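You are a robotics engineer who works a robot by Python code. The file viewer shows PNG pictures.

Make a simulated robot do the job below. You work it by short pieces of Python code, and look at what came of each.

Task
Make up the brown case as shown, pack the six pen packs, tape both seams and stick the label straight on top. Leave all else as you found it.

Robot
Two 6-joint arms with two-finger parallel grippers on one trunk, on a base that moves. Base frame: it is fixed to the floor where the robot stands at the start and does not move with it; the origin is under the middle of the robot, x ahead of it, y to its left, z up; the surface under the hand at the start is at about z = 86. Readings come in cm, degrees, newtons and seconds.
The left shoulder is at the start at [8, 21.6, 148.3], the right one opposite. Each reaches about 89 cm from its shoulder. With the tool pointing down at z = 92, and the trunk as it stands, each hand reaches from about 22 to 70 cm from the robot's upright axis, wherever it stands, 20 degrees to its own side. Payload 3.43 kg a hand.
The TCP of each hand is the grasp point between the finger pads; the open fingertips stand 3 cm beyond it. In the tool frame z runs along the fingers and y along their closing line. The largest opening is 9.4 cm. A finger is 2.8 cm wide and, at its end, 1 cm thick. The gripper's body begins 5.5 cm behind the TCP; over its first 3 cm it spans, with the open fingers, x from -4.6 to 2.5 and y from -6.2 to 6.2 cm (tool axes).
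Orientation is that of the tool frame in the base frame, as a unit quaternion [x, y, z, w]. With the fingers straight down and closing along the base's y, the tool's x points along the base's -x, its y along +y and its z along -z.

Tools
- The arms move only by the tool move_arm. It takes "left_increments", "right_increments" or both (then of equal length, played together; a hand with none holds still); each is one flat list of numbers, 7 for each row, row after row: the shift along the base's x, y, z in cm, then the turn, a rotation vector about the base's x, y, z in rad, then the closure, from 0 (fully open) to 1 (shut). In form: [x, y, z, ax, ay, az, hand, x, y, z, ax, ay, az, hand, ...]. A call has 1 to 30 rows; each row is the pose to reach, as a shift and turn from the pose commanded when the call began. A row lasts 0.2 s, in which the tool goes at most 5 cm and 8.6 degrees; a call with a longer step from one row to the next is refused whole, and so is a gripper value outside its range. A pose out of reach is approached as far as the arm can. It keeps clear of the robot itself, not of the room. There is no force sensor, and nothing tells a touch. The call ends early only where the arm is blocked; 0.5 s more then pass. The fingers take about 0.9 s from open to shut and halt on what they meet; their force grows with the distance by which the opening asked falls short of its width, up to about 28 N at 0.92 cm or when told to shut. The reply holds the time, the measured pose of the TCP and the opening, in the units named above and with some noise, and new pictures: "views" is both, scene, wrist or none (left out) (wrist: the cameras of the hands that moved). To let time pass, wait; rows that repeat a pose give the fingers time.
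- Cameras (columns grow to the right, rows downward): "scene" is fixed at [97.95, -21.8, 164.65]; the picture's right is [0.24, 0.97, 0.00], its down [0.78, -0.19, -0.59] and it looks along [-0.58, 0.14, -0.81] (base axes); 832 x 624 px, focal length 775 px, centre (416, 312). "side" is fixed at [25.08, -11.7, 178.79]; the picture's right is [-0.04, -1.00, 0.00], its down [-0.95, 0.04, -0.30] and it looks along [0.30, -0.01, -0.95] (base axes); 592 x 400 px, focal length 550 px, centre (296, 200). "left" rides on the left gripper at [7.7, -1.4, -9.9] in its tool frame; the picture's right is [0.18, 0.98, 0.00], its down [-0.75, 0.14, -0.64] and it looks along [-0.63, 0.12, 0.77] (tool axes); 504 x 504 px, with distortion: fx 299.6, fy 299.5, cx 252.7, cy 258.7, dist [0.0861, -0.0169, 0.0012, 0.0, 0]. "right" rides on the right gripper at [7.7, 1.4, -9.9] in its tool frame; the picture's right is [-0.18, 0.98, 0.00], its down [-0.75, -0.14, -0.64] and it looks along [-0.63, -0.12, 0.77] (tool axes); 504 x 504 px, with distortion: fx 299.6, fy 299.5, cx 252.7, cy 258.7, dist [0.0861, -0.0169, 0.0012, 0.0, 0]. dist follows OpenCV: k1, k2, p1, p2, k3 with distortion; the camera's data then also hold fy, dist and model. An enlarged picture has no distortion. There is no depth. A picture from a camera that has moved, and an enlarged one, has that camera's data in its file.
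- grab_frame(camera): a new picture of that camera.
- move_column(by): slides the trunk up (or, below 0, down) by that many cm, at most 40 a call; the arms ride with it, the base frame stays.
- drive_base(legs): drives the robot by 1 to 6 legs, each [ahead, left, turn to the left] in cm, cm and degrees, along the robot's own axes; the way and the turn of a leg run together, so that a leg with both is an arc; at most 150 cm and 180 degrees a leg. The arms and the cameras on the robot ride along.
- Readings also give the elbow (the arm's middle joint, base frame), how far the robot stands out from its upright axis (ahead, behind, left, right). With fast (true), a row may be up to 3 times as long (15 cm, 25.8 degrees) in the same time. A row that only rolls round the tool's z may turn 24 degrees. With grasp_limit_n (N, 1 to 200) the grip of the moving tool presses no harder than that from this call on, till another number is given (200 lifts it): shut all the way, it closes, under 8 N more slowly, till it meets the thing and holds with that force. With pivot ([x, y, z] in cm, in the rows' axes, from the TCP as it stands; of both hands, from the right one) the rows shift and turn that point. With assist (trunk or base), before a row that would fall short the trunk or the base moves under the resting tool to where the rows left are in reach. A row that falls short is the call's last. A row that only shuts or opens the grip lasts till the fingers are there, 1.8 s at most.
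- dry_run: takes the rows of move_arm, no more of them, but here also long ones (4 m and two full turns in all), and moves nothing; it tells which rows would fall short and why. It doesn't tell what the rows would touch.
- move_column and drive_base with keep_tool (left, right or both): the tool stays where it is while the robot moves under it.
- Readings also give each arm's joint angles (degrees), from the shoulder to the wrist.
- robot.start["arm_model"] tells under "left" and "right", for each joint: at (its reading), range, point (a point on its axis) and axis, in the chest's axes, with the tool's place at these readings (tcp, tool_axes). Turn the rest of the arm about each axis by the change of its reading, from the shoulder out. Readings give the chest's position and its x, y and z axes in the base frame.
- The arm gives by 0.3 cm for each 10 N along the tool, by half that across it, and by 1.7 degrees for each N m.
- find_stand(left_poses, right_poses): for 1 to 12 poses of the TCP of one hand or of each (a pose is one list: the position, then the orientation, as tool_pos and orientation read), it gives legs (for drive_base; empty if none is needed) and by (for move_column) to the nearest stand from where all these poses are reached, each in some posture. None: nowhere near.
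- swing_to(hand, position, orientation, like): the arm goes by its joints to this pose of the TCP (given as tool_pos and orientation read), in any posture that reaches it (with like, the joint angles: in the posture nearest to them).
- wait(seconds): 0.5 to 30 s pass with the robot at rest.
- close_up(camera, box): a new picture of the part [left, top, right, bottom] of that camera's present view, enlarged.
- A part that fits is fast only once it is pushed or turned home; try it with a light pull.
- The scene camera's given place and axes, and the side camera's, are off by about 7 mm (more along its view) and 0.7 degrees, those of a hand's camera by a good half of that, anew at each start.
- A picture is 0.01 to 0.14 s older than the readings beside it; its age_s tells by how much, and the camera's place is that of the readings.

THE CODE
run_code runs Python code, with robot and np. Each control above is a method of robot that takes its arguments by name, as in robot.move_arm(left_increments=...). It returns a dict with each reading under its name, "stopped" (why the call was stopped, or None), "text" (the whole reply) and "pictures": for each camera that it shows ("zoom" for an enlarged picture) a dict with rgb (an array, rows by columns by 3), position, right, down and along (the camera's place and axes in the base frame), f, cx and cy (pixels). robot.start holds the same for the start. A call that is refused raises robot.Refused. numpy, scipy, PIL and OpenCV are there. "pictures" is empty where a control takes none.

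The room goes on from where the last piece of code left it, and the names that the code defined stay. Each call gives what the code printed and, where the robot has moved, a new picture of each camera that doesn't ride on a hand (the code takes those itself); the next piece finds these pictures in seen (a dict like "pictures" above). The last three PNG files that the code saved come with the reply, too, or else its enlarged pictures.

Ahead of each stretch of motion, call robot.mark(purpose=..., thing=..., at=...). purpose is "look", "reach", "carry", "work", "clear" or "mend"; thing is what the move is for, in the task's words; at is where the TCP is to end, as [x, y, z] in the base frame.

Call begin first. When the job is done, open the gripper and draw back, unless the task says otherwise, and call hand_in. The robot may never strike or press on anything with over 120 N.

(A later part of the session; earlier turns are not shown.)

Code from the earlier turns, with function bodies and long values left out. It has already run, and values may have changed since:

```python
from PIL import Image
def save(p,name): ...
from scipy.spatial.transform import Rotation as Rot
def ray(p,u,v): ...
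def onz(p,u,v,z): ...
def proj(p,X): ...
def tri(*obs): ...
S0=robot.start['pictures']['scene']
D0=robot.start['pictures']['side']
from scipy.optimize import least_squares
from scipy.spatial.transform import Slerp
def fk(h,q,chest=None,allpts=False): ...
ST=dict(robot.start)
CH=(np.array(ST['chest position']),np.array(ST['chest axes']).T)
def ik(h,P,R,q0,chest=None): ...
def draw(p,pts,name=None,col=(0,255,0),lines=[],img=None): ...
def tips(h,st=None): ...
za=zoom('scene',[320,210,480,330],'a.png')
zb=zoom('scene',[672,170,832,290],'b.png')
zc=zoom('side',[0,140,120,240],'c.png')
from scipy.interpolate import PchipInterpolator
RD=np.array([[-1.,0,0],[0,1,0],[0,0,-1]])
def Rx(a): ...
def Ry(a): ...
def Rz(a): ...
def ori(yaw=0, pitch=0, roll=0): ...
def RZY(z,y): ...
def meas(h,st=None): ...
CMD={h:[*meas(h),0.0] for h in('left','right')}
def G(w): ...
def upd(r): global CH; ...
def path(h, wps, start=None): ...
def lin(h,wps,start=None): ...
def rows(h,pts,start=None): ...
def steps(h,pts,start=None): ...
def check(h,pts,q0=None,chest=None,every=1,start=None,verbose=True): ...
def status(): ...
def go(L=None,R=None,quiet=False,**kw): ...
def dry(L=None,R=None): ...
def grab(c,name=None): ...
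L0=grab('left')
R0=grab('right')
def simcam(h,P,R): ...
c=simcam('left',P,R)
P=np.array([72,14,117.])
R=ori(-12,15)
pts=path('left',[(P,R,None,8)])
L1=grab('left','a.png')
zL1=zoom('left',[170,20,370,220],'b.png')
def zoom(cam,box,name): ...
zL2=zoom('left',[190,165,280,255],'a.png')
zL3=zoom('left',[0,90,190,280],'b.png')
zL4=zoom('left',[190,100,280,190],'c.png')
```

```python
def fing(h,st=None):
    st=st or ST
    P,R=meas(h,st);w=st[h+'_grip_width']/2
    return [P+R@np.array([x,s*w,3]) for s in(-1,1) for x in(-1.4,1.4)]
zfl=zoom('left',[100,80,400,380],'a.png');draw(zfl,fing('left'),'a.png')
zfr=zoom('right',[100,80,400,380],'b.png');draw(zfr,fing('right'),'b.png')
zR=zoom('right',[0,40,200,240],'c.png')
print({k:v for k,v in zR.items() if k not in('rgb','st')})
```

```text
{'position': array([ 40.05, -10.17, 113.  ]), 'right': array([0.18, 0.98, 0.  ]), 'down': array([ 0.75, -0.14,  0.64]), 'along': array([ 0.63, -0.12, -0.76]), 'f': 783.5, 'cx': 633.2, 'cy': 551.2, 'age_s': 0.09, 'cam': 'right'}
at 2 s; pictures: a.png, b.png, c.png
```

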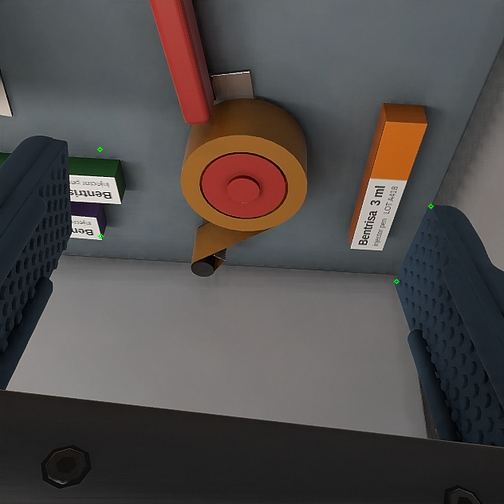

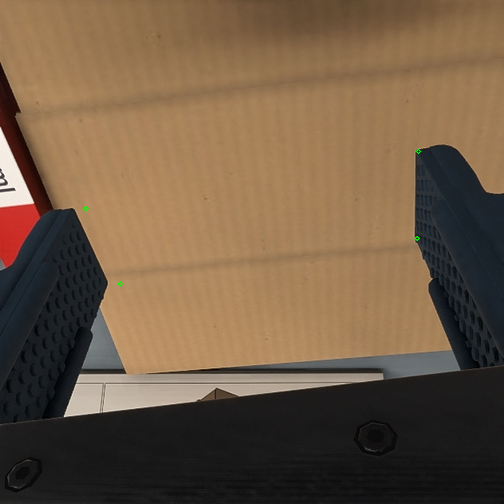

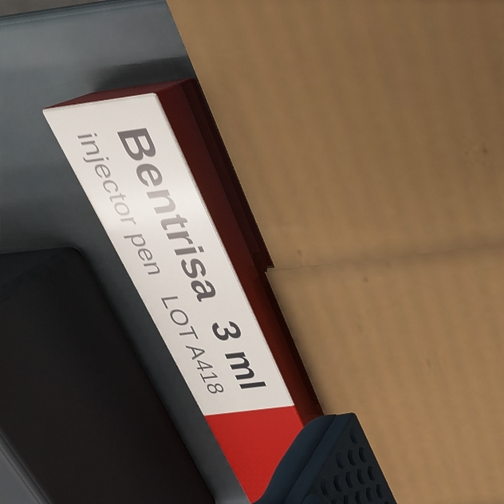

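```python
Z={}
for n,c,b in [('sA','scene',[600,480,832,624]),('sB','scene',[100,280,330,460]),('sC','scene',[490,230,720,400]),('sD','scene',[490,350,720,520]),('sE','scene',[280,230,510,400]),('sF','scene',[270,480,570,624]),
              ('dA','side',[110,0,215,70]),('dB','side',[345,160,495,275]),('dC','side',[50,0,260,140]),('dD','side',[0,140,120,240])]:
    p=robot.close_up(camera=c,box=b)['pictures']['zoom'];p['cam']=c;Z[n]=p
for p,c in((za,'scene'),(zb,'scene'),(zc,'side'),(S0,'scene'),(D0,'side')):p['cam']=c
Z.update(za=za,zb=zb,zc=zc,zfl=zfl,zfr=zfr,zR=zR,L0=L0,R0=R0,L1=L1,zL1=zL1,zL2=zL2,zL3=zL3,zL4=zL4,S0=S0,D0=D0)
TIE={
'plateL':[('sA',407,523),('dA',263,296),('zL4',329,136)],
'plateR':[('sA',230,595),('dA',426,275)],
'labNR':[('sB',169,100),('dB',444,335)],'labNL':[('sB',403,70),('dB',277,329)],'labFL':[('sB',408,363),('dB',271,92)],'labFR':[('sB',155,398),('dB',432,97)],
'redNR':[('sB',575,114),('dB',154,366),('zR',43,108)],'redNL':[('sB',671,99),('dB',85,364),('zR',156,94)],'redFL':[('sB',711,488),('dB',78,59)],'redFR':[('sB',609,503),('dB',145,61)],
'redBR':[('sB',595,346),('dB',149,172),('zR',204,415)],'redBL':[('sB',696,331),('dB',81,171),('zR',294,406)],
'wallNR':[('sE',60,440),('zR',267,270),('dB',72,263)],
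'wallNL':[('sC',572,268),('dD',405,352),('L0',132,92)],'wallFL':[('sC',674,496),('dD',432,148)],
'shFR':[('sD',231,393),('dC',450,370)],'shFL':[('sD',771,309),('dC',187,366)],'loFL':[('sD',215,408),('dC',460,365)],
'loFR':[('sF',127,284),('R0',177,302),('D0',353,132)],
'orNL':[('dC',83,96),('zL1',463,332)],'orNR':[('dC',133,97),('zL1',403,331)],'orbNL':[('dC',96,117),('zL1',459,304)],'orbNR':[('dC',144,118),('zL1',397,303)],
'yeNR':[('dD',241,196),('L0',221,220)],'yebNR':[('dD',263,214),('L0',223,206)],
'slotN':[('sC',70,327),('R0',436,110)],
}
def tp(h,st,x,y,z=3):
    P,R=meas(h,st);return P+R@np.array([x,y,z])
s0=L0['st']
FIX=[('za',112,405,tp('right',s0,-1.4,-5.7)),('za',165,400,tp('right',s0,-1.4,-4.7)),('za',625,307,tp('right',s0,-1.4,4.7)),
('zb',130,481,tp('left',s0,-1.4,-5.7)),('zb',172,473,tp('left',s0,-1.4,-4.7)),('zb',77,388,tp('left',s0,1.4,-5.7)),('zb',567,391,tp('left',s0,-1.4,4.7)),('zb',503,303,tp('left',s0,1.4,4.7)),
('zc',262,236,tp('left',s0,-1.4,-5.7)),('zc',257,306,tp('left',s0,1.4,-5.7))]
f=fing('left');FIX+=[('zfl',71,229,f[0]),('zfl',67,141,f[1]),('zfl',395,280,f[2]),('zfl',431,205,f[3])]
f=fing('right');FIX+=[('zfr',107,284,f[0]),('zfr',75,209,f[1]),('zfr',416,240,f[2]),('zfr',418,151,f[3])]
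CAMS=['scene','side','left','right']; COR={c:np.zeros(6) for c in CAMS}
def cal(p,cor=None):
    c=(cor or COR)[p['cam']]; q=dict(p); B=np.c_[p['right'],p['down'],p['along']]
    q['position']=np.array(p['position'])+B@c[:3]; B2=B@Rot.from_rotvec(np.radians(c[3:])).as_matrix()
    q['right'],q['down'],q['along']=B2.T; return q
def ba(verbose=True):
    names=list(TIE);X0=[tri(*[(cal(Z[n]),u,v) for n,u,v in TIE[k]])[0] for k in names]
    def res(x,lab=False):
        cor={c:x[6*i:6*i+6] for i,c in enumerate(CAMS)};C={n:cal(p,cor) for n,p in Z.items()};r=[];l=[]
        for c in CAMS:
            s=1 if c in('scene','side') else .55
            r+=list(cor[c]/(np.array([.6,.6,1.0,.6,.6,.6])*s))
        for j,k in enumerate(names):
            for n,u,v in TIE[k]:
                e=(proj(C[n],x[24+3*j:27+3*j])-[u,v]);r+=list(e/2);l.append((k,n,e))
        for n,u,v,X in FIX:
            sig=max(2,0.12*C[n]['f']/np.linalg.norm(X-C[n]['position']));e=proj(C[n],X)-[u,v];r+=list(e/sig);l.append(('fix',n,e))
        return l if lab else np.array(r)
    s=least_squares(res,np.r_[np.concatenate([COR[c] for c in CAMS]),np.ravel(X0)],loss='soft_l1')
    for i,c in enumerate(CAMS):COR[c]=s.x[6*i:6*i+6];print(c,COR[c])
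    PT={k:s.x[24+3*j:27+3*j] for j,k in enumerate(names)}
    if verbose:
        for k in names:print(k,PT[k])
    print([(k,n,e.round(1)) for k,n,e in res(s.x,True) if abs(e).max()>4])
    return PT
PT=ba()
Image.fromarray(Z['dD']['rgb']).save('a.png')
```

```text
scene [ 0.1   0.32 -0.56 -1.1   0.16 -0.09]
side [0.41 0.18 0.21 0.05 0.2  0.13]
left [ 0.34 -0.06  1.2   0.07  0.19 -0.01]
right [ 0.15 -0.06  0.39  0.13  0.06 -0.14]
plateL [85.08 11.92 86.56]
plateR [85.67  6.41 86.54]
labNR [ 41.72 -39.35  93.28]
labNL [ 42.31 -31.81  93.27]
labFL [ 53.62 -32.67  93.43]
labFR [ 53.05 -40.21  93.47]
redNR [ 41.76 -26.86  88.3 ]
redNL [ 42.01 -23.53  88.43]
redFL [ 57.4  -24.49  88.52]
redFR [ 57.16 -27.73  88.54]
redBR [ 51.34 -27.42  88.51]
redBL [ 51.56 -24.12  88.52]
wallNR [ 47.33 -23.51  87.15]
wallNL [50.35 20.31 86.39]
wallFL [59.86 19.61 86.72]
shFR [67.7   1.44 87.35]
shFL [68.87 18.58 86.98]
loFL [68.04  0.82 87.34]
loFR [ 66.45 -24.44  87.33]
orNL [87.51 25.69 89.69]
orNR [88.28 22.86 88.45]
orbNL [88.08 26.06 86.43]
orbNR [87.61 22.57 86.96]
yeNR [57.4  27.21 88.26]
yebNR [57.37 27.18 85.94]
slotN [49.21  2.33 87.41]
[('wallNL', 'dD', array([-0.4,  5.9])), ('fix', 'za', array([4.3, 1.6])), ('fix', 'za', array([-9.6,  3.3])), ('fix', 'zfl', array([2.3, 4.3])), ('fix', 'zfl', array([-0.1, -4.2]))]
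at 2 s; pictures: a.png
```

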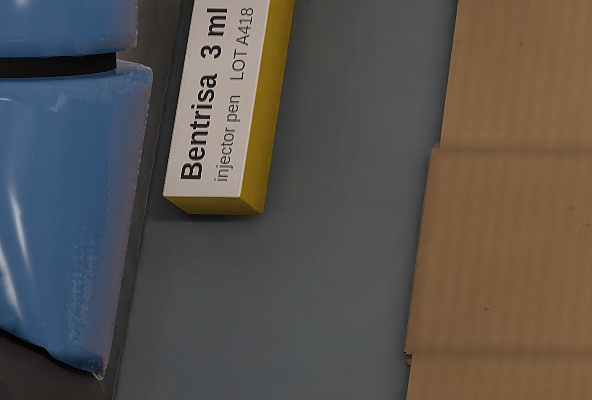

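```python
C={n:cal(p) for n,p in Z.items()}
def oz(n,u,v,z): return onz(cal(Z[n]) if isinstance(n,str) else cal(n),u,v,z)
def T(*o): return tri(*[(cal(Z[n]) if isinstance(n,str) else cal(n),u,v) for n,u,v in o])
print('hub top',T(('dA',249,5),('zL2',308,168)))
for z in(91.3,91.7):
    P=np.array([oz('zL2',u,v,z) for u,v in[(103,135),(130,215),(200,272),(325,301),(430,280),(190,10)]]+[oz('zL4',u,v,z) for u,v in[(307,344),(200,365),(420,365),(500,422)]])
    s=least_squares(lambda x:np.hypot(P[:,0]-x[0],P[:,1]-x[1])-x[2],[92,12,5]);print('roll L',z,s.x,s.fun.std())
    P=np.array([oz('dA',u,v,z) for u,v in[(88,25),(110,92),(170,137),(240,152),(330,135),(400,80),(419,20)]])
    s=least_squares(lambda x:np.hypot(P[:,0]-x[0],P[:,1]-x[1])-x[2],[92,12,5]);print('roll D',z,s.x,s.fun.std())
    P=np.array([oz('zL2',u,v,z) for u,v in[(137,420),(145,440),(178,450),(205,442),(213,425),(198,402),(170,396),(146,403)]])
    s=least_squares(lambda x:np.hypot(P[:,0]-x[0],P[:,1]-x[1])-x[2],[102,9,1]);print('roller',z,s.x,s.fun.std())
    print('blade tip',oz('zL2',248,397,z),'root',oz('zL2',213,382,z))
print('roller base',oz('zL2',158,293,86.6),'plate edge',oz('zL2',175,258,86.5),oz('zL2',174,280,86.5))
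print('handle near top',T(('sA',108,152),('dC',363,258),('zL1',52,55)))
print('handle far top',T(('sA',342,590),('dC',347,90),('zL1',122,328)))
for z in (90.5,):
  for u,v in[(27,60),(75,50),(103,328),(140,327)]:print('h',oz('zL1',u,v,z))
print('green',[oz('zL3',u,v,88.5) for u,v in[(172,239),(441,254),(446,296)]])
print('purple',[oz('zL3',u,v,88.5) for u,v in[(414,322),(417,353),(176,275)]])
print('blue',[oz('zL3',u,v,88.5) for u,v in[(43,264),(72,307),(30,305)]])
print('orange',[oz('zfl',u,v,88.5) for u,v in[(385,122),(427,123),(384,250),(350,249)]])
print('yellow',[oz('dD',u,v,88.5) for u,v in[(163,197),(241,196)]],[oz('dC',u,v,88.5) for u,v in[(12,305),(62,306)]])
print('table back',oz('zL3',30,358,86.1),oz('zL3',500,385,86.1),'left',oz('L1',443,3,86.1),oz('L1',355,205,86.1),'near',oz('D0',25,273,86.1),oz('D0',590,288,86.1))
print('card bottom',oz('sF',627,277,86.4),oz('D0',480,144,86.4),oz('S0',95,527,86.4),'strut',oz('zL3',274,157,86.1))
b0=oz('sF',627,277,86.4);b1=oz('S0',95,527,86.4);e=(b0-b1)/np.linalg.norm(b0-b1)
o,d=ray(C['sF'],797,452);t=((b0-o)@e)/(d@e);print('card top left',o+t*d)
print('case', oz('sE',47,223,87.3),oz('sE',756,123,87.4),oz('sC',18,128,87.4),oz('sC',478,73,86.9))
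print('disp',oz('dB',226,39,93.2),oz('dB',472,47,93.2),oz('dB',485,262,93.2),oz('dB',225,257,93.2),'bar',oz('dB',250,262,93.1),oz('dB',250,276,93.1),oz('dB',467,282,93.1))
```

```text
hub top (array([92.65, 11.37, 91.83]), [0.07, 0.07])
roll L 91.3 [92.74 11.49  5.44] 0.08162158824296145
roll D 91.3 [92.92 11.29  5.56] 0.06314509465467692
roller 91.3 [103.82   6.54   1.3 ] 0.07225444329878836
blade tip [102.45   8.97  91.3 ] root [101.77   7.95  91.3 ]
roll L 91.7 [92.38 11.53  5.37] 0.08062753368933988
roll D 91.7 [92.6  11.19  5.53] 0.06285556661618219
roller 91.7 [103.32   6.64   1.28] 0.07137446950844727
blade tip [101.97   9.04  91.7 ] root [101.29   8.04  91.7 ]
roller base [102.91   5.58  86.6 ] plate edge [101.38   6.31  86.5 ] [102.4    6.16  86.5 ]
handle near top (array([74.43,  6.74, 90.32]), [0.07, 0.08, 0.14])
handle far top (array([86.89,  7.99, 90.28]), [0.07, 0.05, 0.02])
h [74.65  5.84 90.5 ]
h [74.34  7.78 90.5 ]
h [86.74  7.07 90.5 ]
h [86.67  9.   90.5 ]
green [array([ 93.28, -16.16,  88.5 ]), array([94.22, -0.55, 88.5 ]), array([97.57, -1.09, 88.5 ])]
purple [array([99.89, -3.75, 88.5 ]), array([102.85,  -4.38,  88.5 ]), array([ 96.08, -17.42,  88.5 ])]
blue [array([ 95.31, -25.34,  88.5 ]), array([ 98.95, -25.87,  88.5 ]), array([ 98.81, -28.59,  88.5 ])]
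orange [array([88.21, 22.71, 88.5 ]), array([88.29, 26.02, 88.5 ]), array([103.71,  25.27,  88.5 ]), array([103.64,  21.75,  88.5 ])]
yellow [array([57.39, 30.46, 88.5 ]), array([57.3, 27.1, 88.5])] [array([72.9 , 29.55, 88.5 ]), array([72.69, 26.33, 88.5 ])]
table back [106.8  -35.37  86.1 ] [108.97  -0.35  86.1 ] left [73.82 30.77 86.1 ] [99.93 29.39 86.1 ] near [43.32 32.77 86.1 ] [ 36.85 -62.35  86.1 ]
card bottom [70.36 -5.87 86.4 ] [ 63.63 -47.5   86.4 ] [ 63.34 -47.14  86.4 ] strut [89.47 -9.24 86.1 ]
card top left [ 84.82  -8.33 111.87]
case [ 38.53 -22.59  87.3 ] [40.19  2.49 87.4 ] [40.59  3.17 87.4 ] [41.74 20.27 86.9 ]
disp [ 56.44 -30.89  93.2 ] [ 55.56 -42.57  93.2 ] [ 45.05 -41.71  93.2 ] [ 45.78 -29.79  93.2 ] bar [ 45.52 -30.93  93.1 ] [ 44.86 -30.87  93.1 ] [ 44.17 -40.79  93.1 ]
at 2 s; pictures: none, as the robot has not moved
```

```python
print('wall',oz('S0',517,225,0),oz('S0',462,80,0),oz('D0',135,330,0),oz('D0',130,390,0))
YAW=-3.9; U=Rz(YAW)@[1,0,0]; V=Rz(YAW)@[0,1,0]; W=np.array([0,0,1.]); TZ=86.1
def at(X,R,pt): return np.array(X,float)-R@np.array(pt,float)
def lean(a): return Rz(YAW)@Rx(a)@RD   # a>0: fingers point down and to the left
RLv=lean(0); RRv=lean(15)
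print(RRv[:,2])
pl=np.array([54.8,16,0])
L=path('left',[(pl+[2,0,98],RLv,1,7),(pl+[0,0,91],None,1,3),(pl+[0,0,89.6],None,1,3)])
tipR=np.array([51.3,-20.2,92.5])
R=path('right',[(at(tipR,RRv,[0,-4.7,3]),RRv,0,9)])
check('left',L);check('right',R)
robot.mark(purpose='reach',thing='brown case',at=list(L[-1][0]))
go(L,R)
p=grab('left','a.png');p=grab('right','b.png')
```

```text
wall [-36.85  41.65   0.  ] [-101.91   43.94    0.  ] [40.71 37.81  0.  ] [22.75 38.5   0.  ]
[ 0.02  0.26 -0.97]
left n 13 step 4.3 2.4 bad [] 
  min [  -7.   19.    0.   68.   -0. -105.   -4.] max [ -6.  41.   0.  83.   1. -87.   3.] end [ -7.  19.   0.  68.  -0. -87.   3.]
right n 9 step 1.0 1.7 bad [] 
  min [ -12.   11.    0.   89.    2. -113.    7.] max [   0.   12.    0.  102.   15. -100.   14.] end [   0.   12.    0.   89.   15. -100.    7.]
left [54.64 16.03 89.93] err [-0.16  0.03  0.33] ang 0.3 w 0.0 q [ -7.  19.   0.  68.  -0. -88.   3.]
right [ 51.43 -16.55  96.74] err [-0.13 -0.1   0.13] ang 0.3 w 9.38 q [   0.   12.    0.   90.   15. -100.    6.]
t 5.2 chest [-0.19, 0.01, 148.31]
at 5 s; pictures: scene, side, a.png, b.png
```

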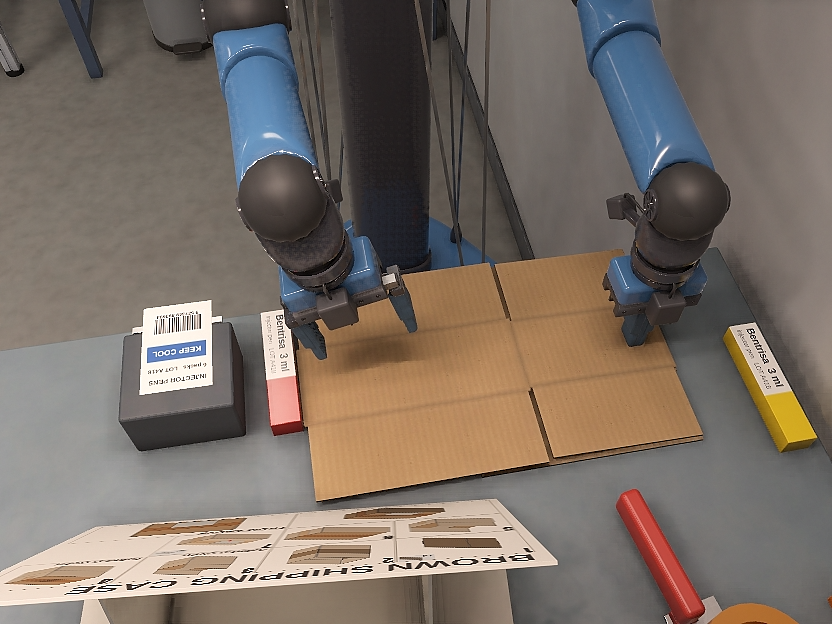

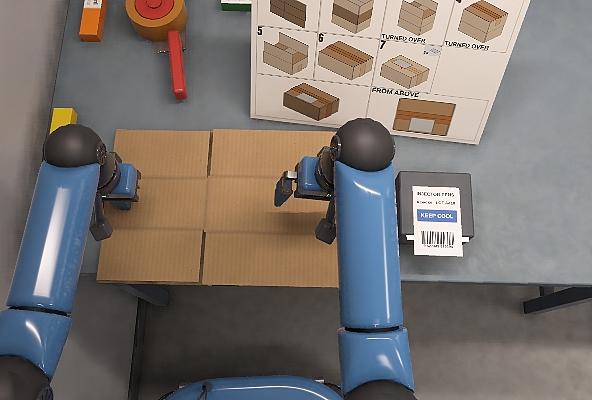

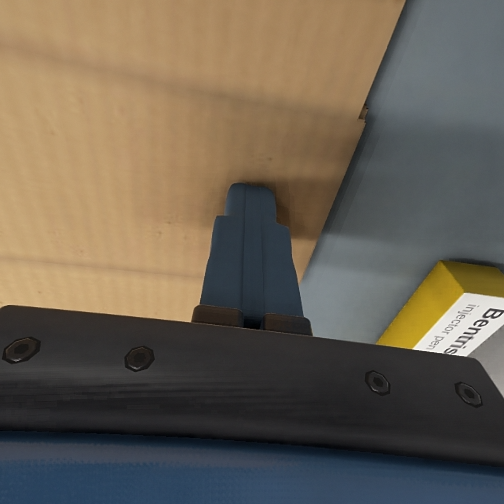

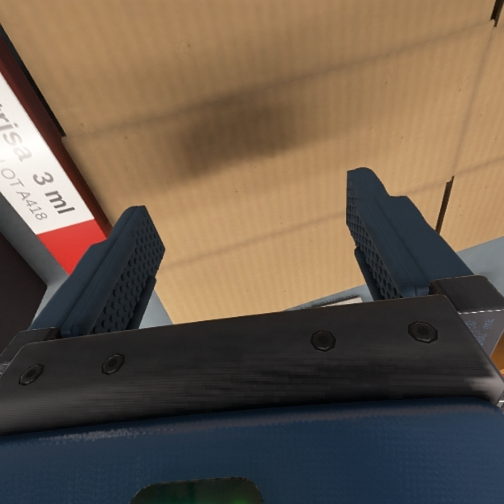

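```python
p0=CMD['left'][0].copy()
L=path('left',[(p0+[-0.1,0.4,-0.1],None,1,1),(p0+[-1.0,5.0,-0.1],None,1,5)])
robot.mark(purpose='work',thing='brown case',at=list(L[-1][0]))
go(L)
pl_=grab('left','a.png');pr_=grab('right','b.png')
```

```text
left [53.86 20.94 89.91] err [ 0.06 -0.06  0.41] ang 0.4 w 0.0 q [ -1.  17.   0.  72.   0. -89.  -3.]
right [ 51.47 -16.56  96.71] err [-0.09 -0.11  0.1 ] ang 0.3 w 9.38 q [   0.   12.    0.   90.   15. -100.    6.]
t 6.7 chest [-0.04, -0.11, 148.2]
at 7 s; pictures: scene, side, a.png, b.png
```

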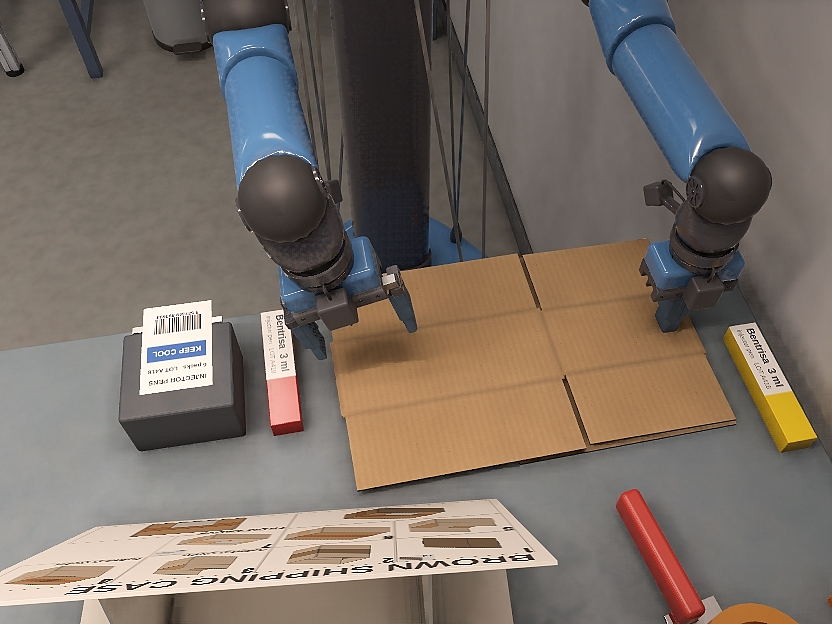

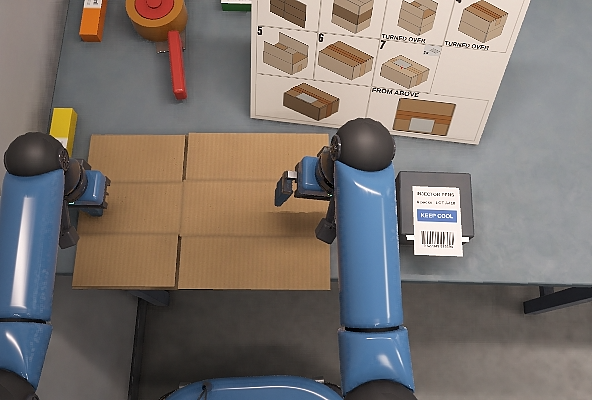

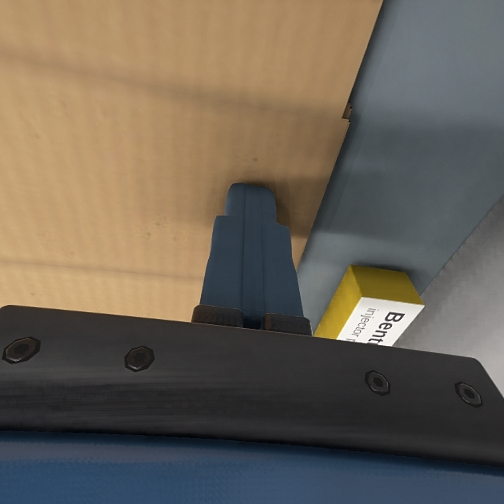

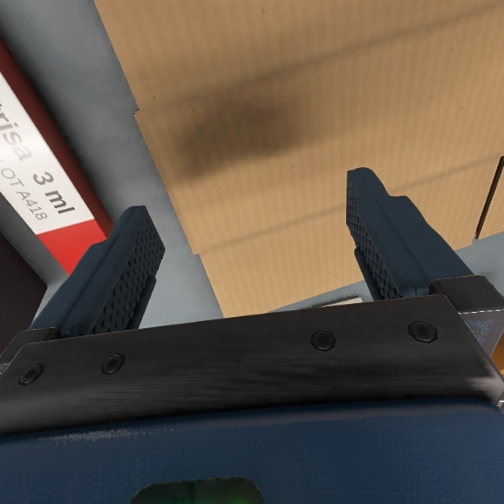

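```python
S=dict(seen['scene']);S['cam']='scene';D=dict(seen['side']);D['cam']='side'
print('R near',oz(pr_,134,112,87.1),'R far',oz(pr_,193,254,87.1),oz(S,341,417,87.1))
print('L near',oz(pl_,350,120,86.75),'L mid',oz(pl_,300,267,86.75),'L far',oz(S,707,354,86.75))
print('red',oz(pr_,60,228,88.5),oz(pr_,0,72,88.5))
print(T((pr_,193,254),(S,341,417)))
z=zoom('scene',[300,370,420,460],'a.png')
z=zoom('scene',[640,310,760,440],'b.png')
```

```text
R near [ 47.13 -19.47  87.1 ] R far [ 57.3  -20.13  87.1 ] [ 57.26 -20.05  87.1 ]
L near [49.76 24.36 86.75] L mid [57.2  24.14 86.75] L far [59.22 23.85 86.75]
red [ 51.33 -26.12  88.5 ] [ 44.06 -23.65  88.5 ]
(array([ 57.27, -20.08,  87.14]), [0.04, 0.04])
at 7 s; pictures: a.png, b.png
```

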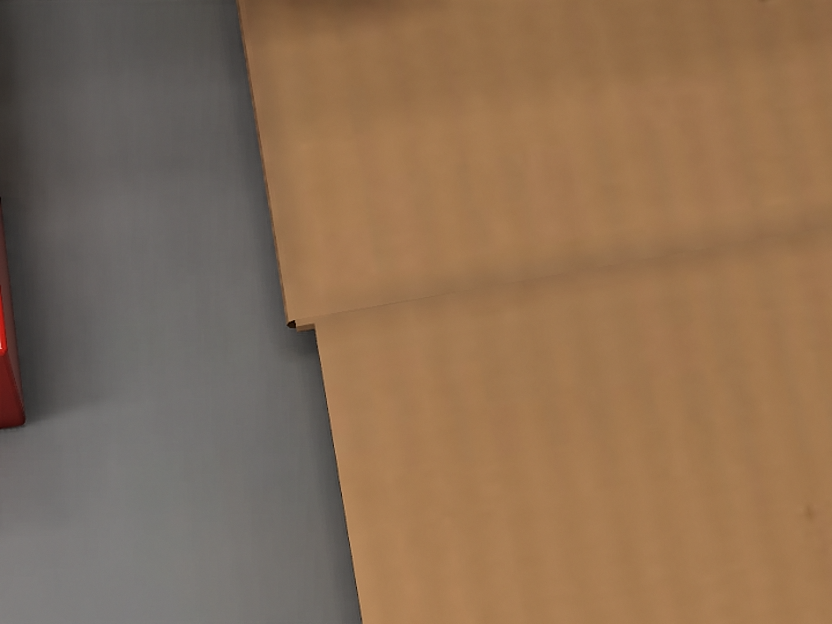

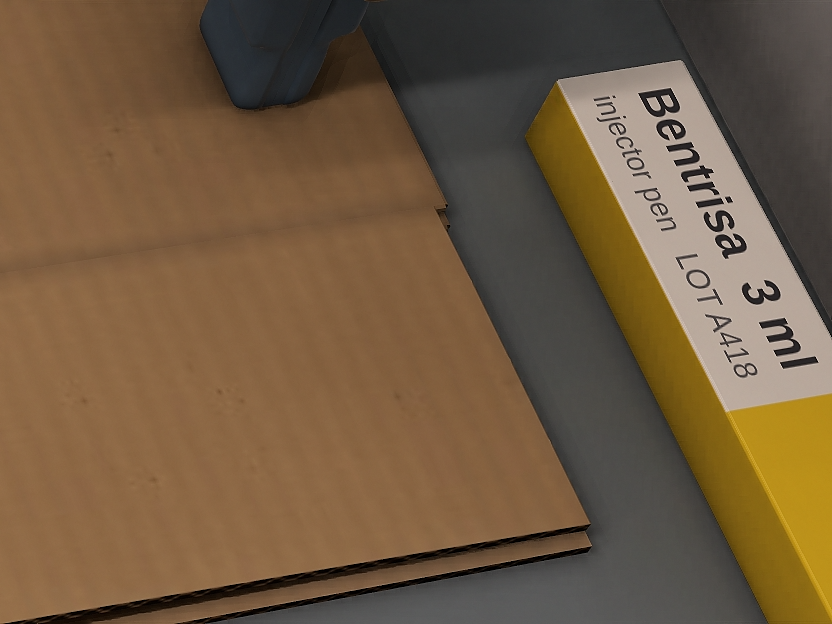

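```python
YAW=-3.2; U=Rz(YAW)@[1,0,0]; V=Rz(YAW)@[0,1,0]
RLv=lean(0); RRv=lean(15)
EL=np.array([54.5,24.1,TZ]);ER=np.array([52.15,-19.8,TZ])
p0=CMD['left'][0].copy()
tl=EL+V*1.6+W*3.0
L=path('left',[(p0+[0.1,0.5,1.4],None,1,2),(tl+W*1.8,RLv,1,3),(tl,None,1,3)])
tr=ER-V*0.7+W*0.3
R=path('right',[(at(tr+W*2.5,RRv,[0,-4.7,3]),RRv,0,4),(at(tr,RRv,[0,-4.7,3]),RRv,0,4)])
robot.mark(purpose='reach',thing='brown case',at=list(L[-1][0]))
go(L,R)
pl_=grab('left');pr_=grab('right')
zoom('left',[160,100,340,280],'a.png');zoom('right',[60,120,240,300],'b.png');zoom('scene',[270,320,390,420],'c.png');
```

```text
left [54.58 25.74 89.02] err [-0.01  0.04 -0.08] ang 0.3 w 0.0 q [  5.  19.   0.  68.   0. -87.  -8.]
right [ 52.13 -16.8   90.54] err [-0.19 -0.06  0.03] ang 0.3 w 9.38 q [  1.  13.   0.  77.  15. -90.   3.]
t 8.8 chest [-0.0, -0.03, 148.27]
at 9 s; pictures: scene, side, a.png, b.png, c.png
```

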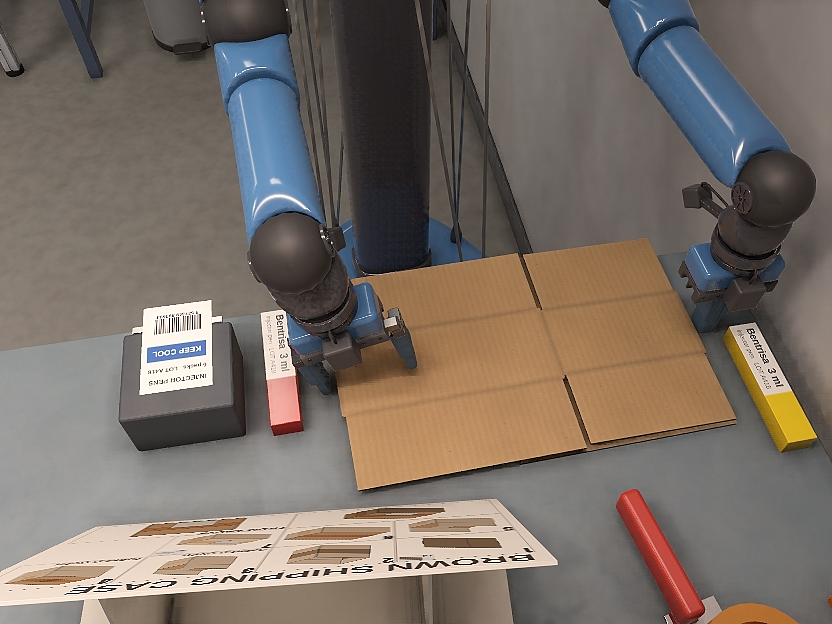

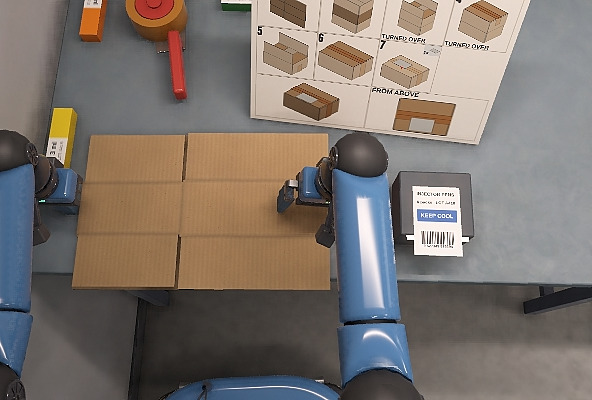

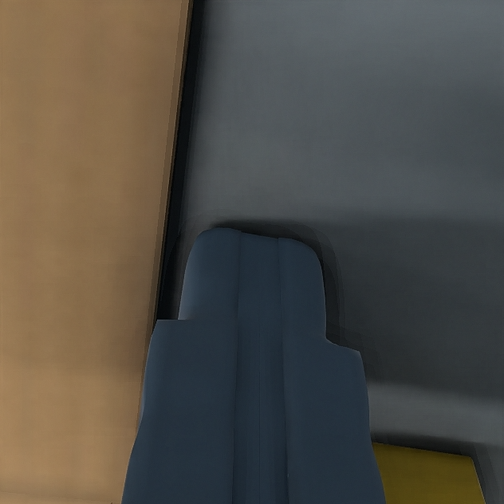

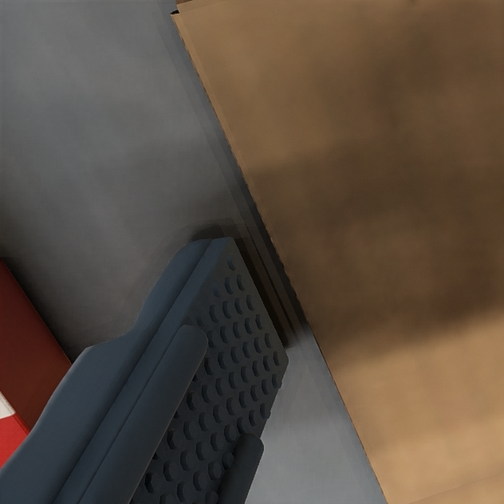

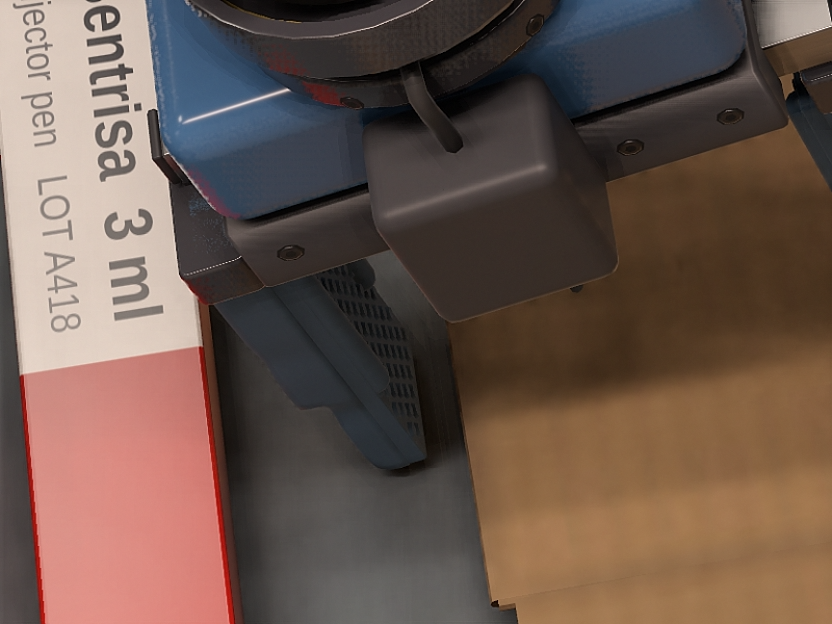

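```python
robot.mark(purpose='work',thing='brown case',at=list(CMD['right'][0]+V*1.5+W*2))
l0=CMD['left'][0].copy();r0=CMD['right'][0].copy()
L=path('left',[(l0-V*0.8+W*0.05,None,1,3)])
R=path('right',[(r0+V*1.0,None,0,3)])
go(L,R)
print([ (meas(h)[0]-CMD[h][0])@V for h in('left','right')])
zoom('left',[160,100,340,280],'a.png');zoom('right',[60,120,240,300],'b.png');
```

```text
left [54.48 25.09 89.02] err [-0.06  0.19 -0.13] ang 0.3 w 0.0 q [  4.  19.   0.  68.  -0. -87.  -8.]
right [ 52.11 -15.88  90.5 ] err [-0.27 -0.14 -0.01] ang 0.4 w 9.38 q [ -1.  13.   0.  77.  15. -89.   4.]
t 9.7 chest [-0.0, -0.04, 148.27]
[np.float64(0.18733992644029662), np.float64(-0.15173931285741904)]
at 10 s; pictures: scene, side, a.png, b.png
```

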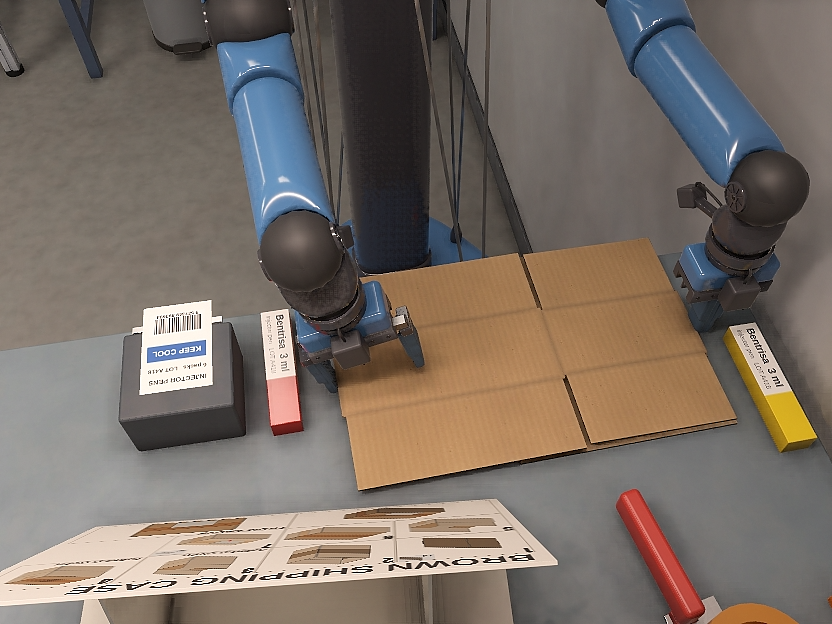

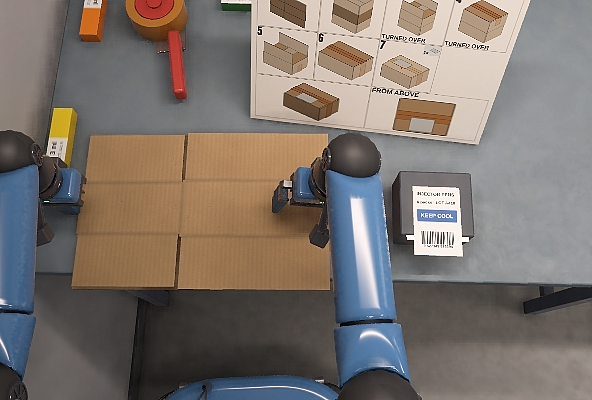

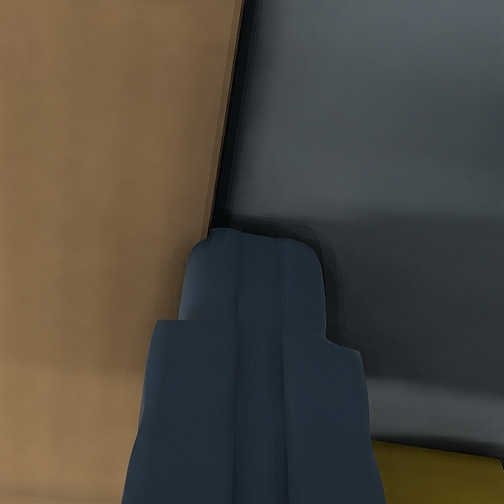

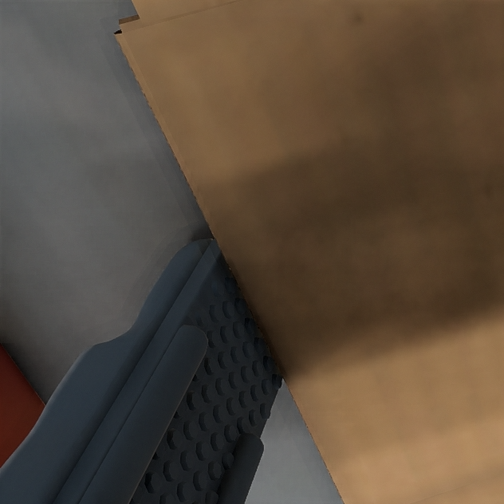

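```python
r1=CMD['right'][0].copy(); l1=CMD['left'][0].copy(); th0=2.0; LS=18.05
def arc(th): return V*LS*(np.cos(np.radians(th0))-np.cos(np.radians(th)))+W*LS*(np.sin(np.radians(th))-np.sin(np.radians(th0)))
R=[(r1+arc(th)+V*e,RRv,0) for th,e in[(2.3,.15),(3.5,.25),(6,.3),(9,.3),(13,.35),(17,.4),(22,.4)]]
go(None,R)
print([ (meas(h)[0]-CMD[h][0])@V for h in('left','right')])
zoom('left',[160,100,340,280],'a.png');zoom('right',[60,120,240,300],'b.png');
```

```text
left [54.55 25.54 89.08] err [ 0.01  0.64 -0.07] ang 0.9 w 0.0 q [  4.  19.   0.  68.  -1. -87.  -7.]
right [ 52.19 -14.75  96.92] err [-0.28 -0.71  0.27] ang 1.7 w 9.39 q [  -3.   14.    0.   88.   13. -100.    9.]
t 11.4 chest [-0.04, -0.05, 148.27]
[np.float64(0.6405457756717089), np.float64(-0.7223713816964924)]
at 11 s; pictures: scene, side, a.png, b.png
```

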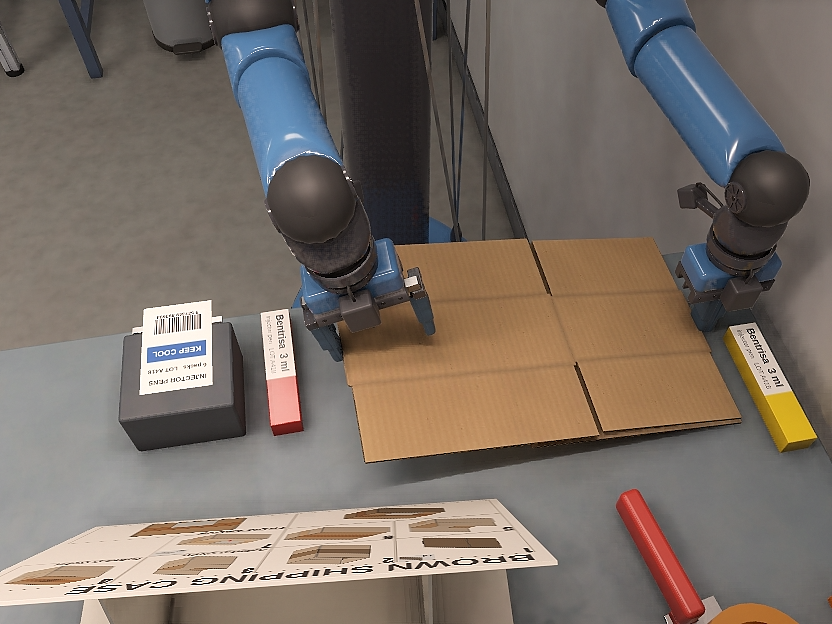

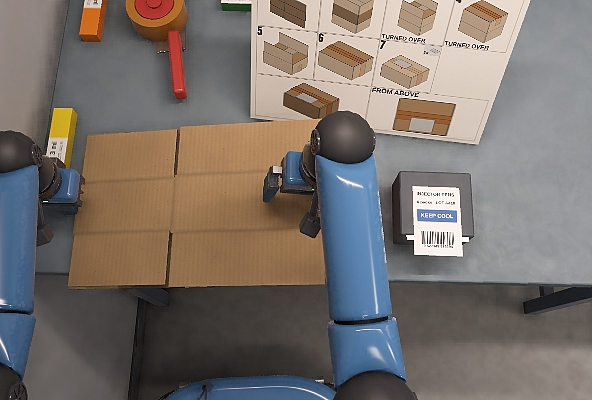

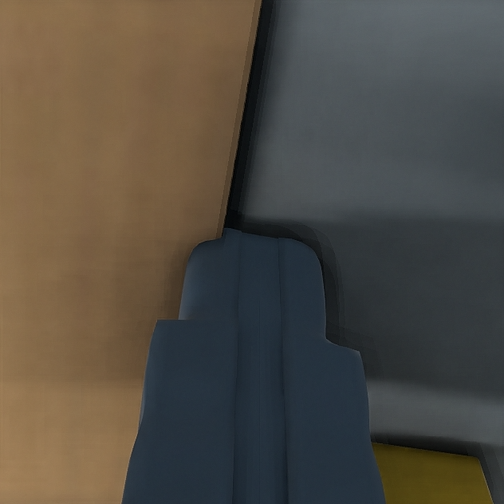

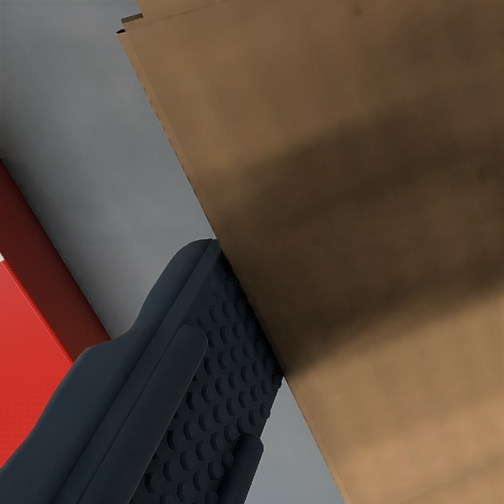

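```python
z1=zoom('scene',[340,350,560,515],'a.png')
z2=zoom('scene',[540,330,760,495],'b.png')
z3=zoom('side',[60,110,330,300],'c.png')
print(robot.wait.__doc__)
```

```text
None
at 11 s; pictures: a.png, b.png, c.png
```

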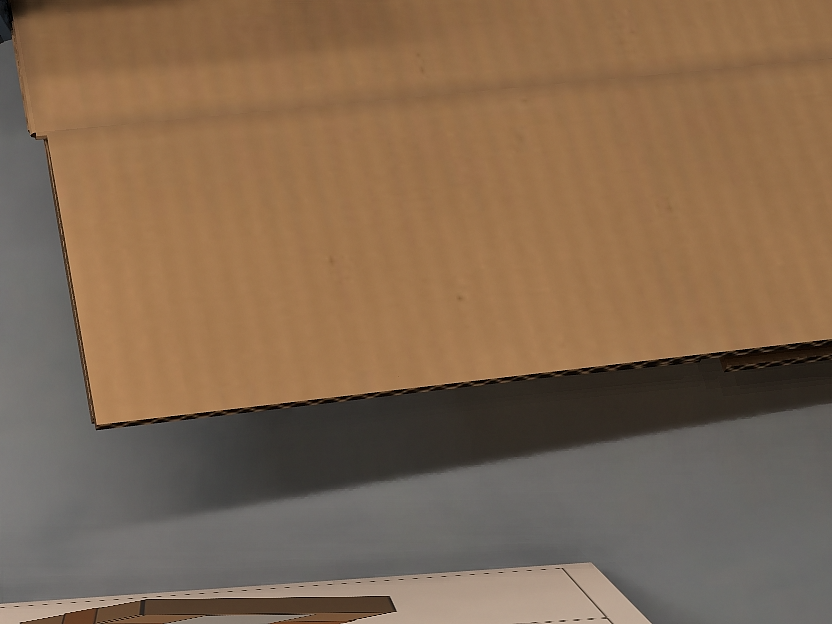

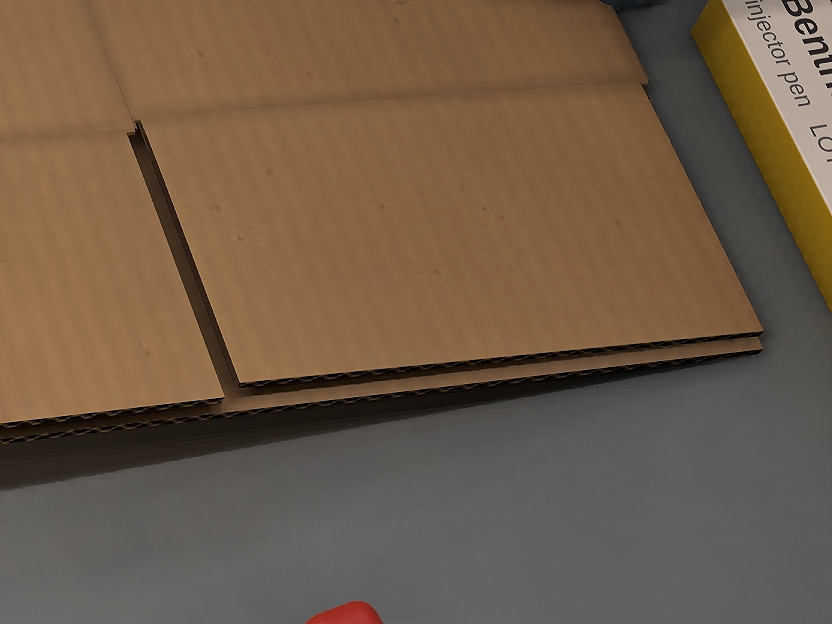

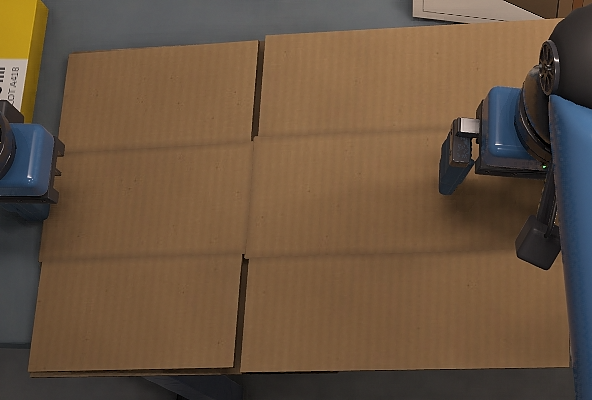

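```python
robot.mark(purpose='carry',thing='brown case',at=list(r1-U*4.2))
hs=[5.6,4.6,3.4,2.2,1.2,0.5,0.1,0.0]; ss=[0,.1,.3,.55,.8,.95,1,1]; ex=[.7,.4,.35,.3,.3,.2,.1,0]
R=[(r1+W*h+V*(h*h/88+e)-U*4.2*s,RRv,0) for h,s,e in zip(hs,ss,ex)]
L=[(l1+W*0.08-U*4.2*s,RLv,1) for s in ss]
R+=[(R[-1][0]-V*0.7+W*0.2,RRv,0)];L+=[(L[-1][0]+V*0.7+W*0.2,RLv,1)]
go(L,R)
pl_=grab('left','a.png');pr_=grab('right','b.png')
```

```text
left [50.41 25.81 89.49] err [ 0.02 -0.02  0.06] ang 0.2 w 0.0 q [  6.  11.   0.  79.   0. -90.  -9.]
right [ 47.88 -16.18  90.77] err [-0.26  0.03  0.06] ang 0.2 w 9.38 q [  0.   6.   0.  87.  15. -92.   4.]
t 13.7 chest [-0.03, -0.03, 148.27]
at 14 s; pictures: scene, side, a.png, b.png
```

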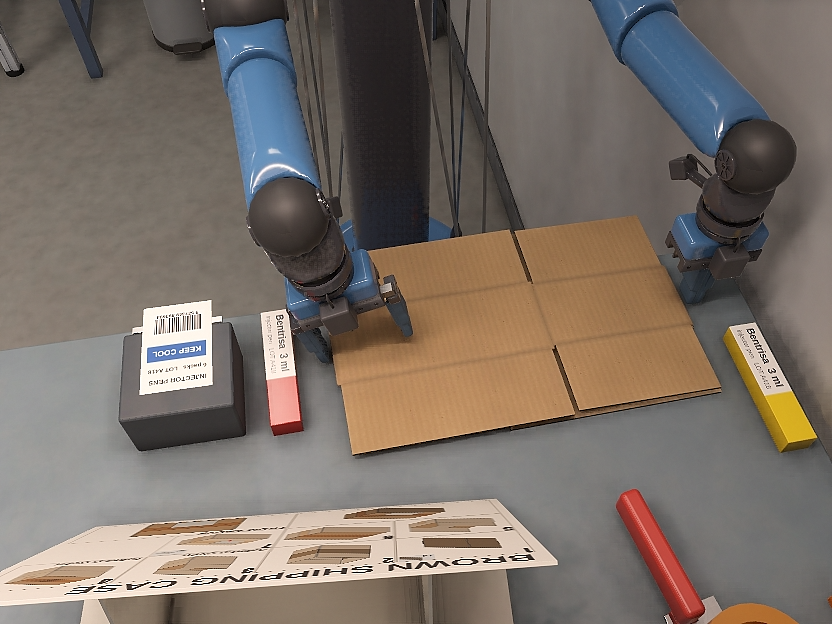

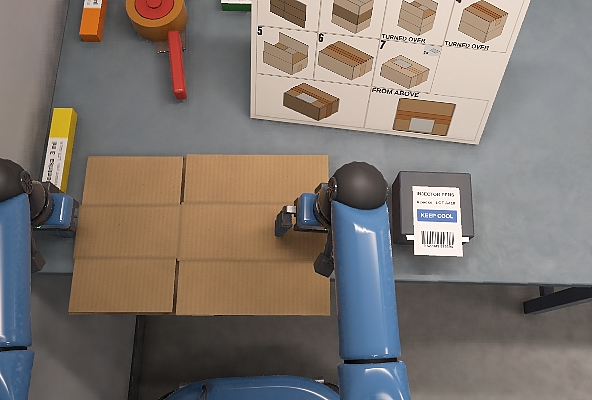

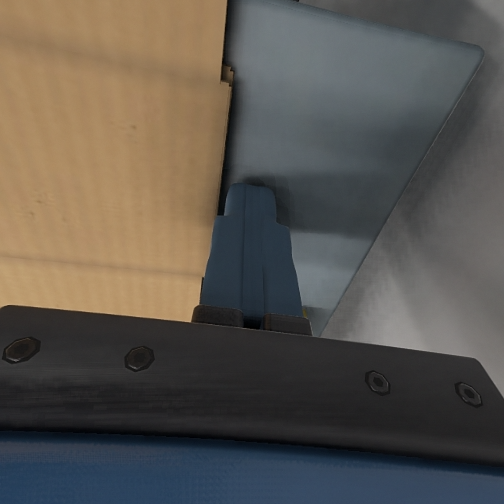

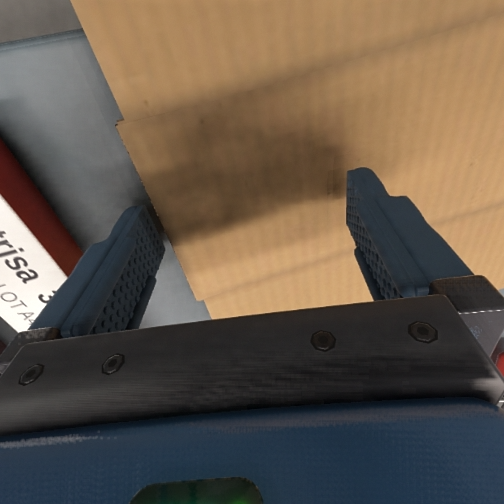

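```python
def fixed():
    S=dict(seen['scene']);S['cam']='scene';D=dict(seen['side']);D['cam']='side';return S,D
S,D=fixed()
print('R near',oz(pr_,116,122,87.1),'R far',oz(pr_,193,301,87.1),oz(S,336,386,87.1))
print('L near',oz(pl_,229,84,86.75),'L far',oz(S,693,326,86.75))
print('table edge',oz(pr_,0,45,86.0),oz(pr_,80,30,86.0),oz(pl_,300,2,86),oz(pl_,480,47,86))
print('flap corners',oz(D,68,312,86.8),oz(D,173,314,87.3),oz(D,330,316,87.1),'far bottom slot',oz(S,511,429,86.3))
def lev(roll,pitch=90): return ori(YAW,pitch,roll)
for h,P in(('left',[38.5,20,86.5]),('right',[36,-9,86.5])):
    for ro in(-90,90,0,170,-170):
        R=lev(ro);best=[]
        for q0 in([0,0,0,40,0,50,0],[0,0,0,40,0,50,ro],[0,0,0,40,150,-50,0],[0,0,0,40,-150,-50,0]):
            q,e=ik(h,np.array(P,float),R,q0)
            if e<.2:best.append(tuple(q.round()))
        print(h,ro,'cam dir',R[:,0].round(1),set(best))
```

```text
R near [ 42.73 -19.27  87.1 ] R far [ 52.87 -20.08  87.1 ] [ 53.2  -19.86  87.1 ]
L near [45.53 24.77 86.75] L far [55.11 24.01 86.75]
table edge [ 39.9  -21.67  86.  ] [ 40.06 -19.09  86.  ] [43.26 26.76 86.  ] [43.71 32.9  86.  ]
flap corners [36.4  24.68 86.8 ] [35.31  7.33 87.3 ] [ 33.94 -18.3   87.1 ] far bottom slot [62.87 -1.77 86.3 ]
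left -90 cam dir [-0.1 -1.  -0. ] {(np.float64(-2.0), np.float64(-19.0), np.float64(0.0), np.float64(60.0), np.float64(-1.0), np.float64(49.0), np.float64(91.0))}
left 90 cam dir [ 0.1  1.  -0. ] {(np.float64(-2.0), np.float64(-19.0), np.float64(0.0), np.float64(60.0), np.float64(-1.0), np.float64(49.0), np.float64(-89.0))}
left 0 cam dir [-0.  0. -1.] {(np.float64(-2.0), np.float64(-19.0), np.float64(0.0), np.float64(60.0), np.float64(-1.0), np.float64(49.0), np.float64(1.0))}
left 170 cam dir [0.  0.2 1. ] {(np.float64(-2.0), np.float64(-19.0), np.float64(0.0), np.float64(60.0), np.float64(-1.0), np.float64(49.0), np.float64(-169.0))}
left -170 cam dir [-0.  -0.2  1. ] {(np.float64(-2.0), np.float64(-19.0), np.float64(0.0), np.float64(60.0), np.float64(-1.0), np.float64(49.0), np.float64(171.0))}
right -90 cam dir [-0.1 -1.  -0. ] {(np.float64(-61.0), np.float64(-11.0), np.float64(0.0), np.float64(55.0), np.float64(-109.0), np.float64(-73.0), np.float64(49.0)), (np.float64(-61.0), np.float64(-11.0), np.float64(0.0), np.float64(55.0), np.float64(71.0), np.float64(73.0), np.float64(-131.0))}
right 90 cam dir [ 0.1  1.  -0. ] {(np.float64(-61.0), np.float64(-11.0), np.float64(0.0), np.float64(55.0), np.float64(-109.0), np.float64(-73.0), np.float64(-131.0)), (np.float64(-61.0), np.float64(-11.0), np.float64(0.0), np.float64(55.0), np.float64(71.0), np.float64(73.0), np.float64(49.0))}
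right 0 cam dir [-0.  0. -1.] {(np.float64(-61.0), np.float64(-11.0), np.float64(0.0), np.float64(55.0), np.float64(-109.0), np.float64(-73.0), np.float64(139.0)), (np.float64(-61.0), np.float64(-11.0), np.float64(0.0), np.float64(55.0), np.float64(71.0), np.float64(73.0), np.float64(-41.0))}
right 170 cam dir [0.  0.2 1. ] {(np.float64(-61.0), np.float64(-11.0), np.float64(0.0), np.float64(55.0), np.float64(-109.0), np.float64(-73.0), np.float64(-51.0)), (np.float64(-61.0), np.float64(-11.0), np.float64(0.0), np.float64(55.0), np.float64(71.0), np.float64(73.0), np.float64(129.0))}
right -170 cam dir [-0.  -0.2  1. ] {(np.float64(-61.0), np.float64(-11.0), np.float64(0.0), np.float64(55.0), np.float64(-109.0), np.float64(-73.0), np.float64(-31.0))}
at 14 s; pictures: none, as the robot has not moved
```

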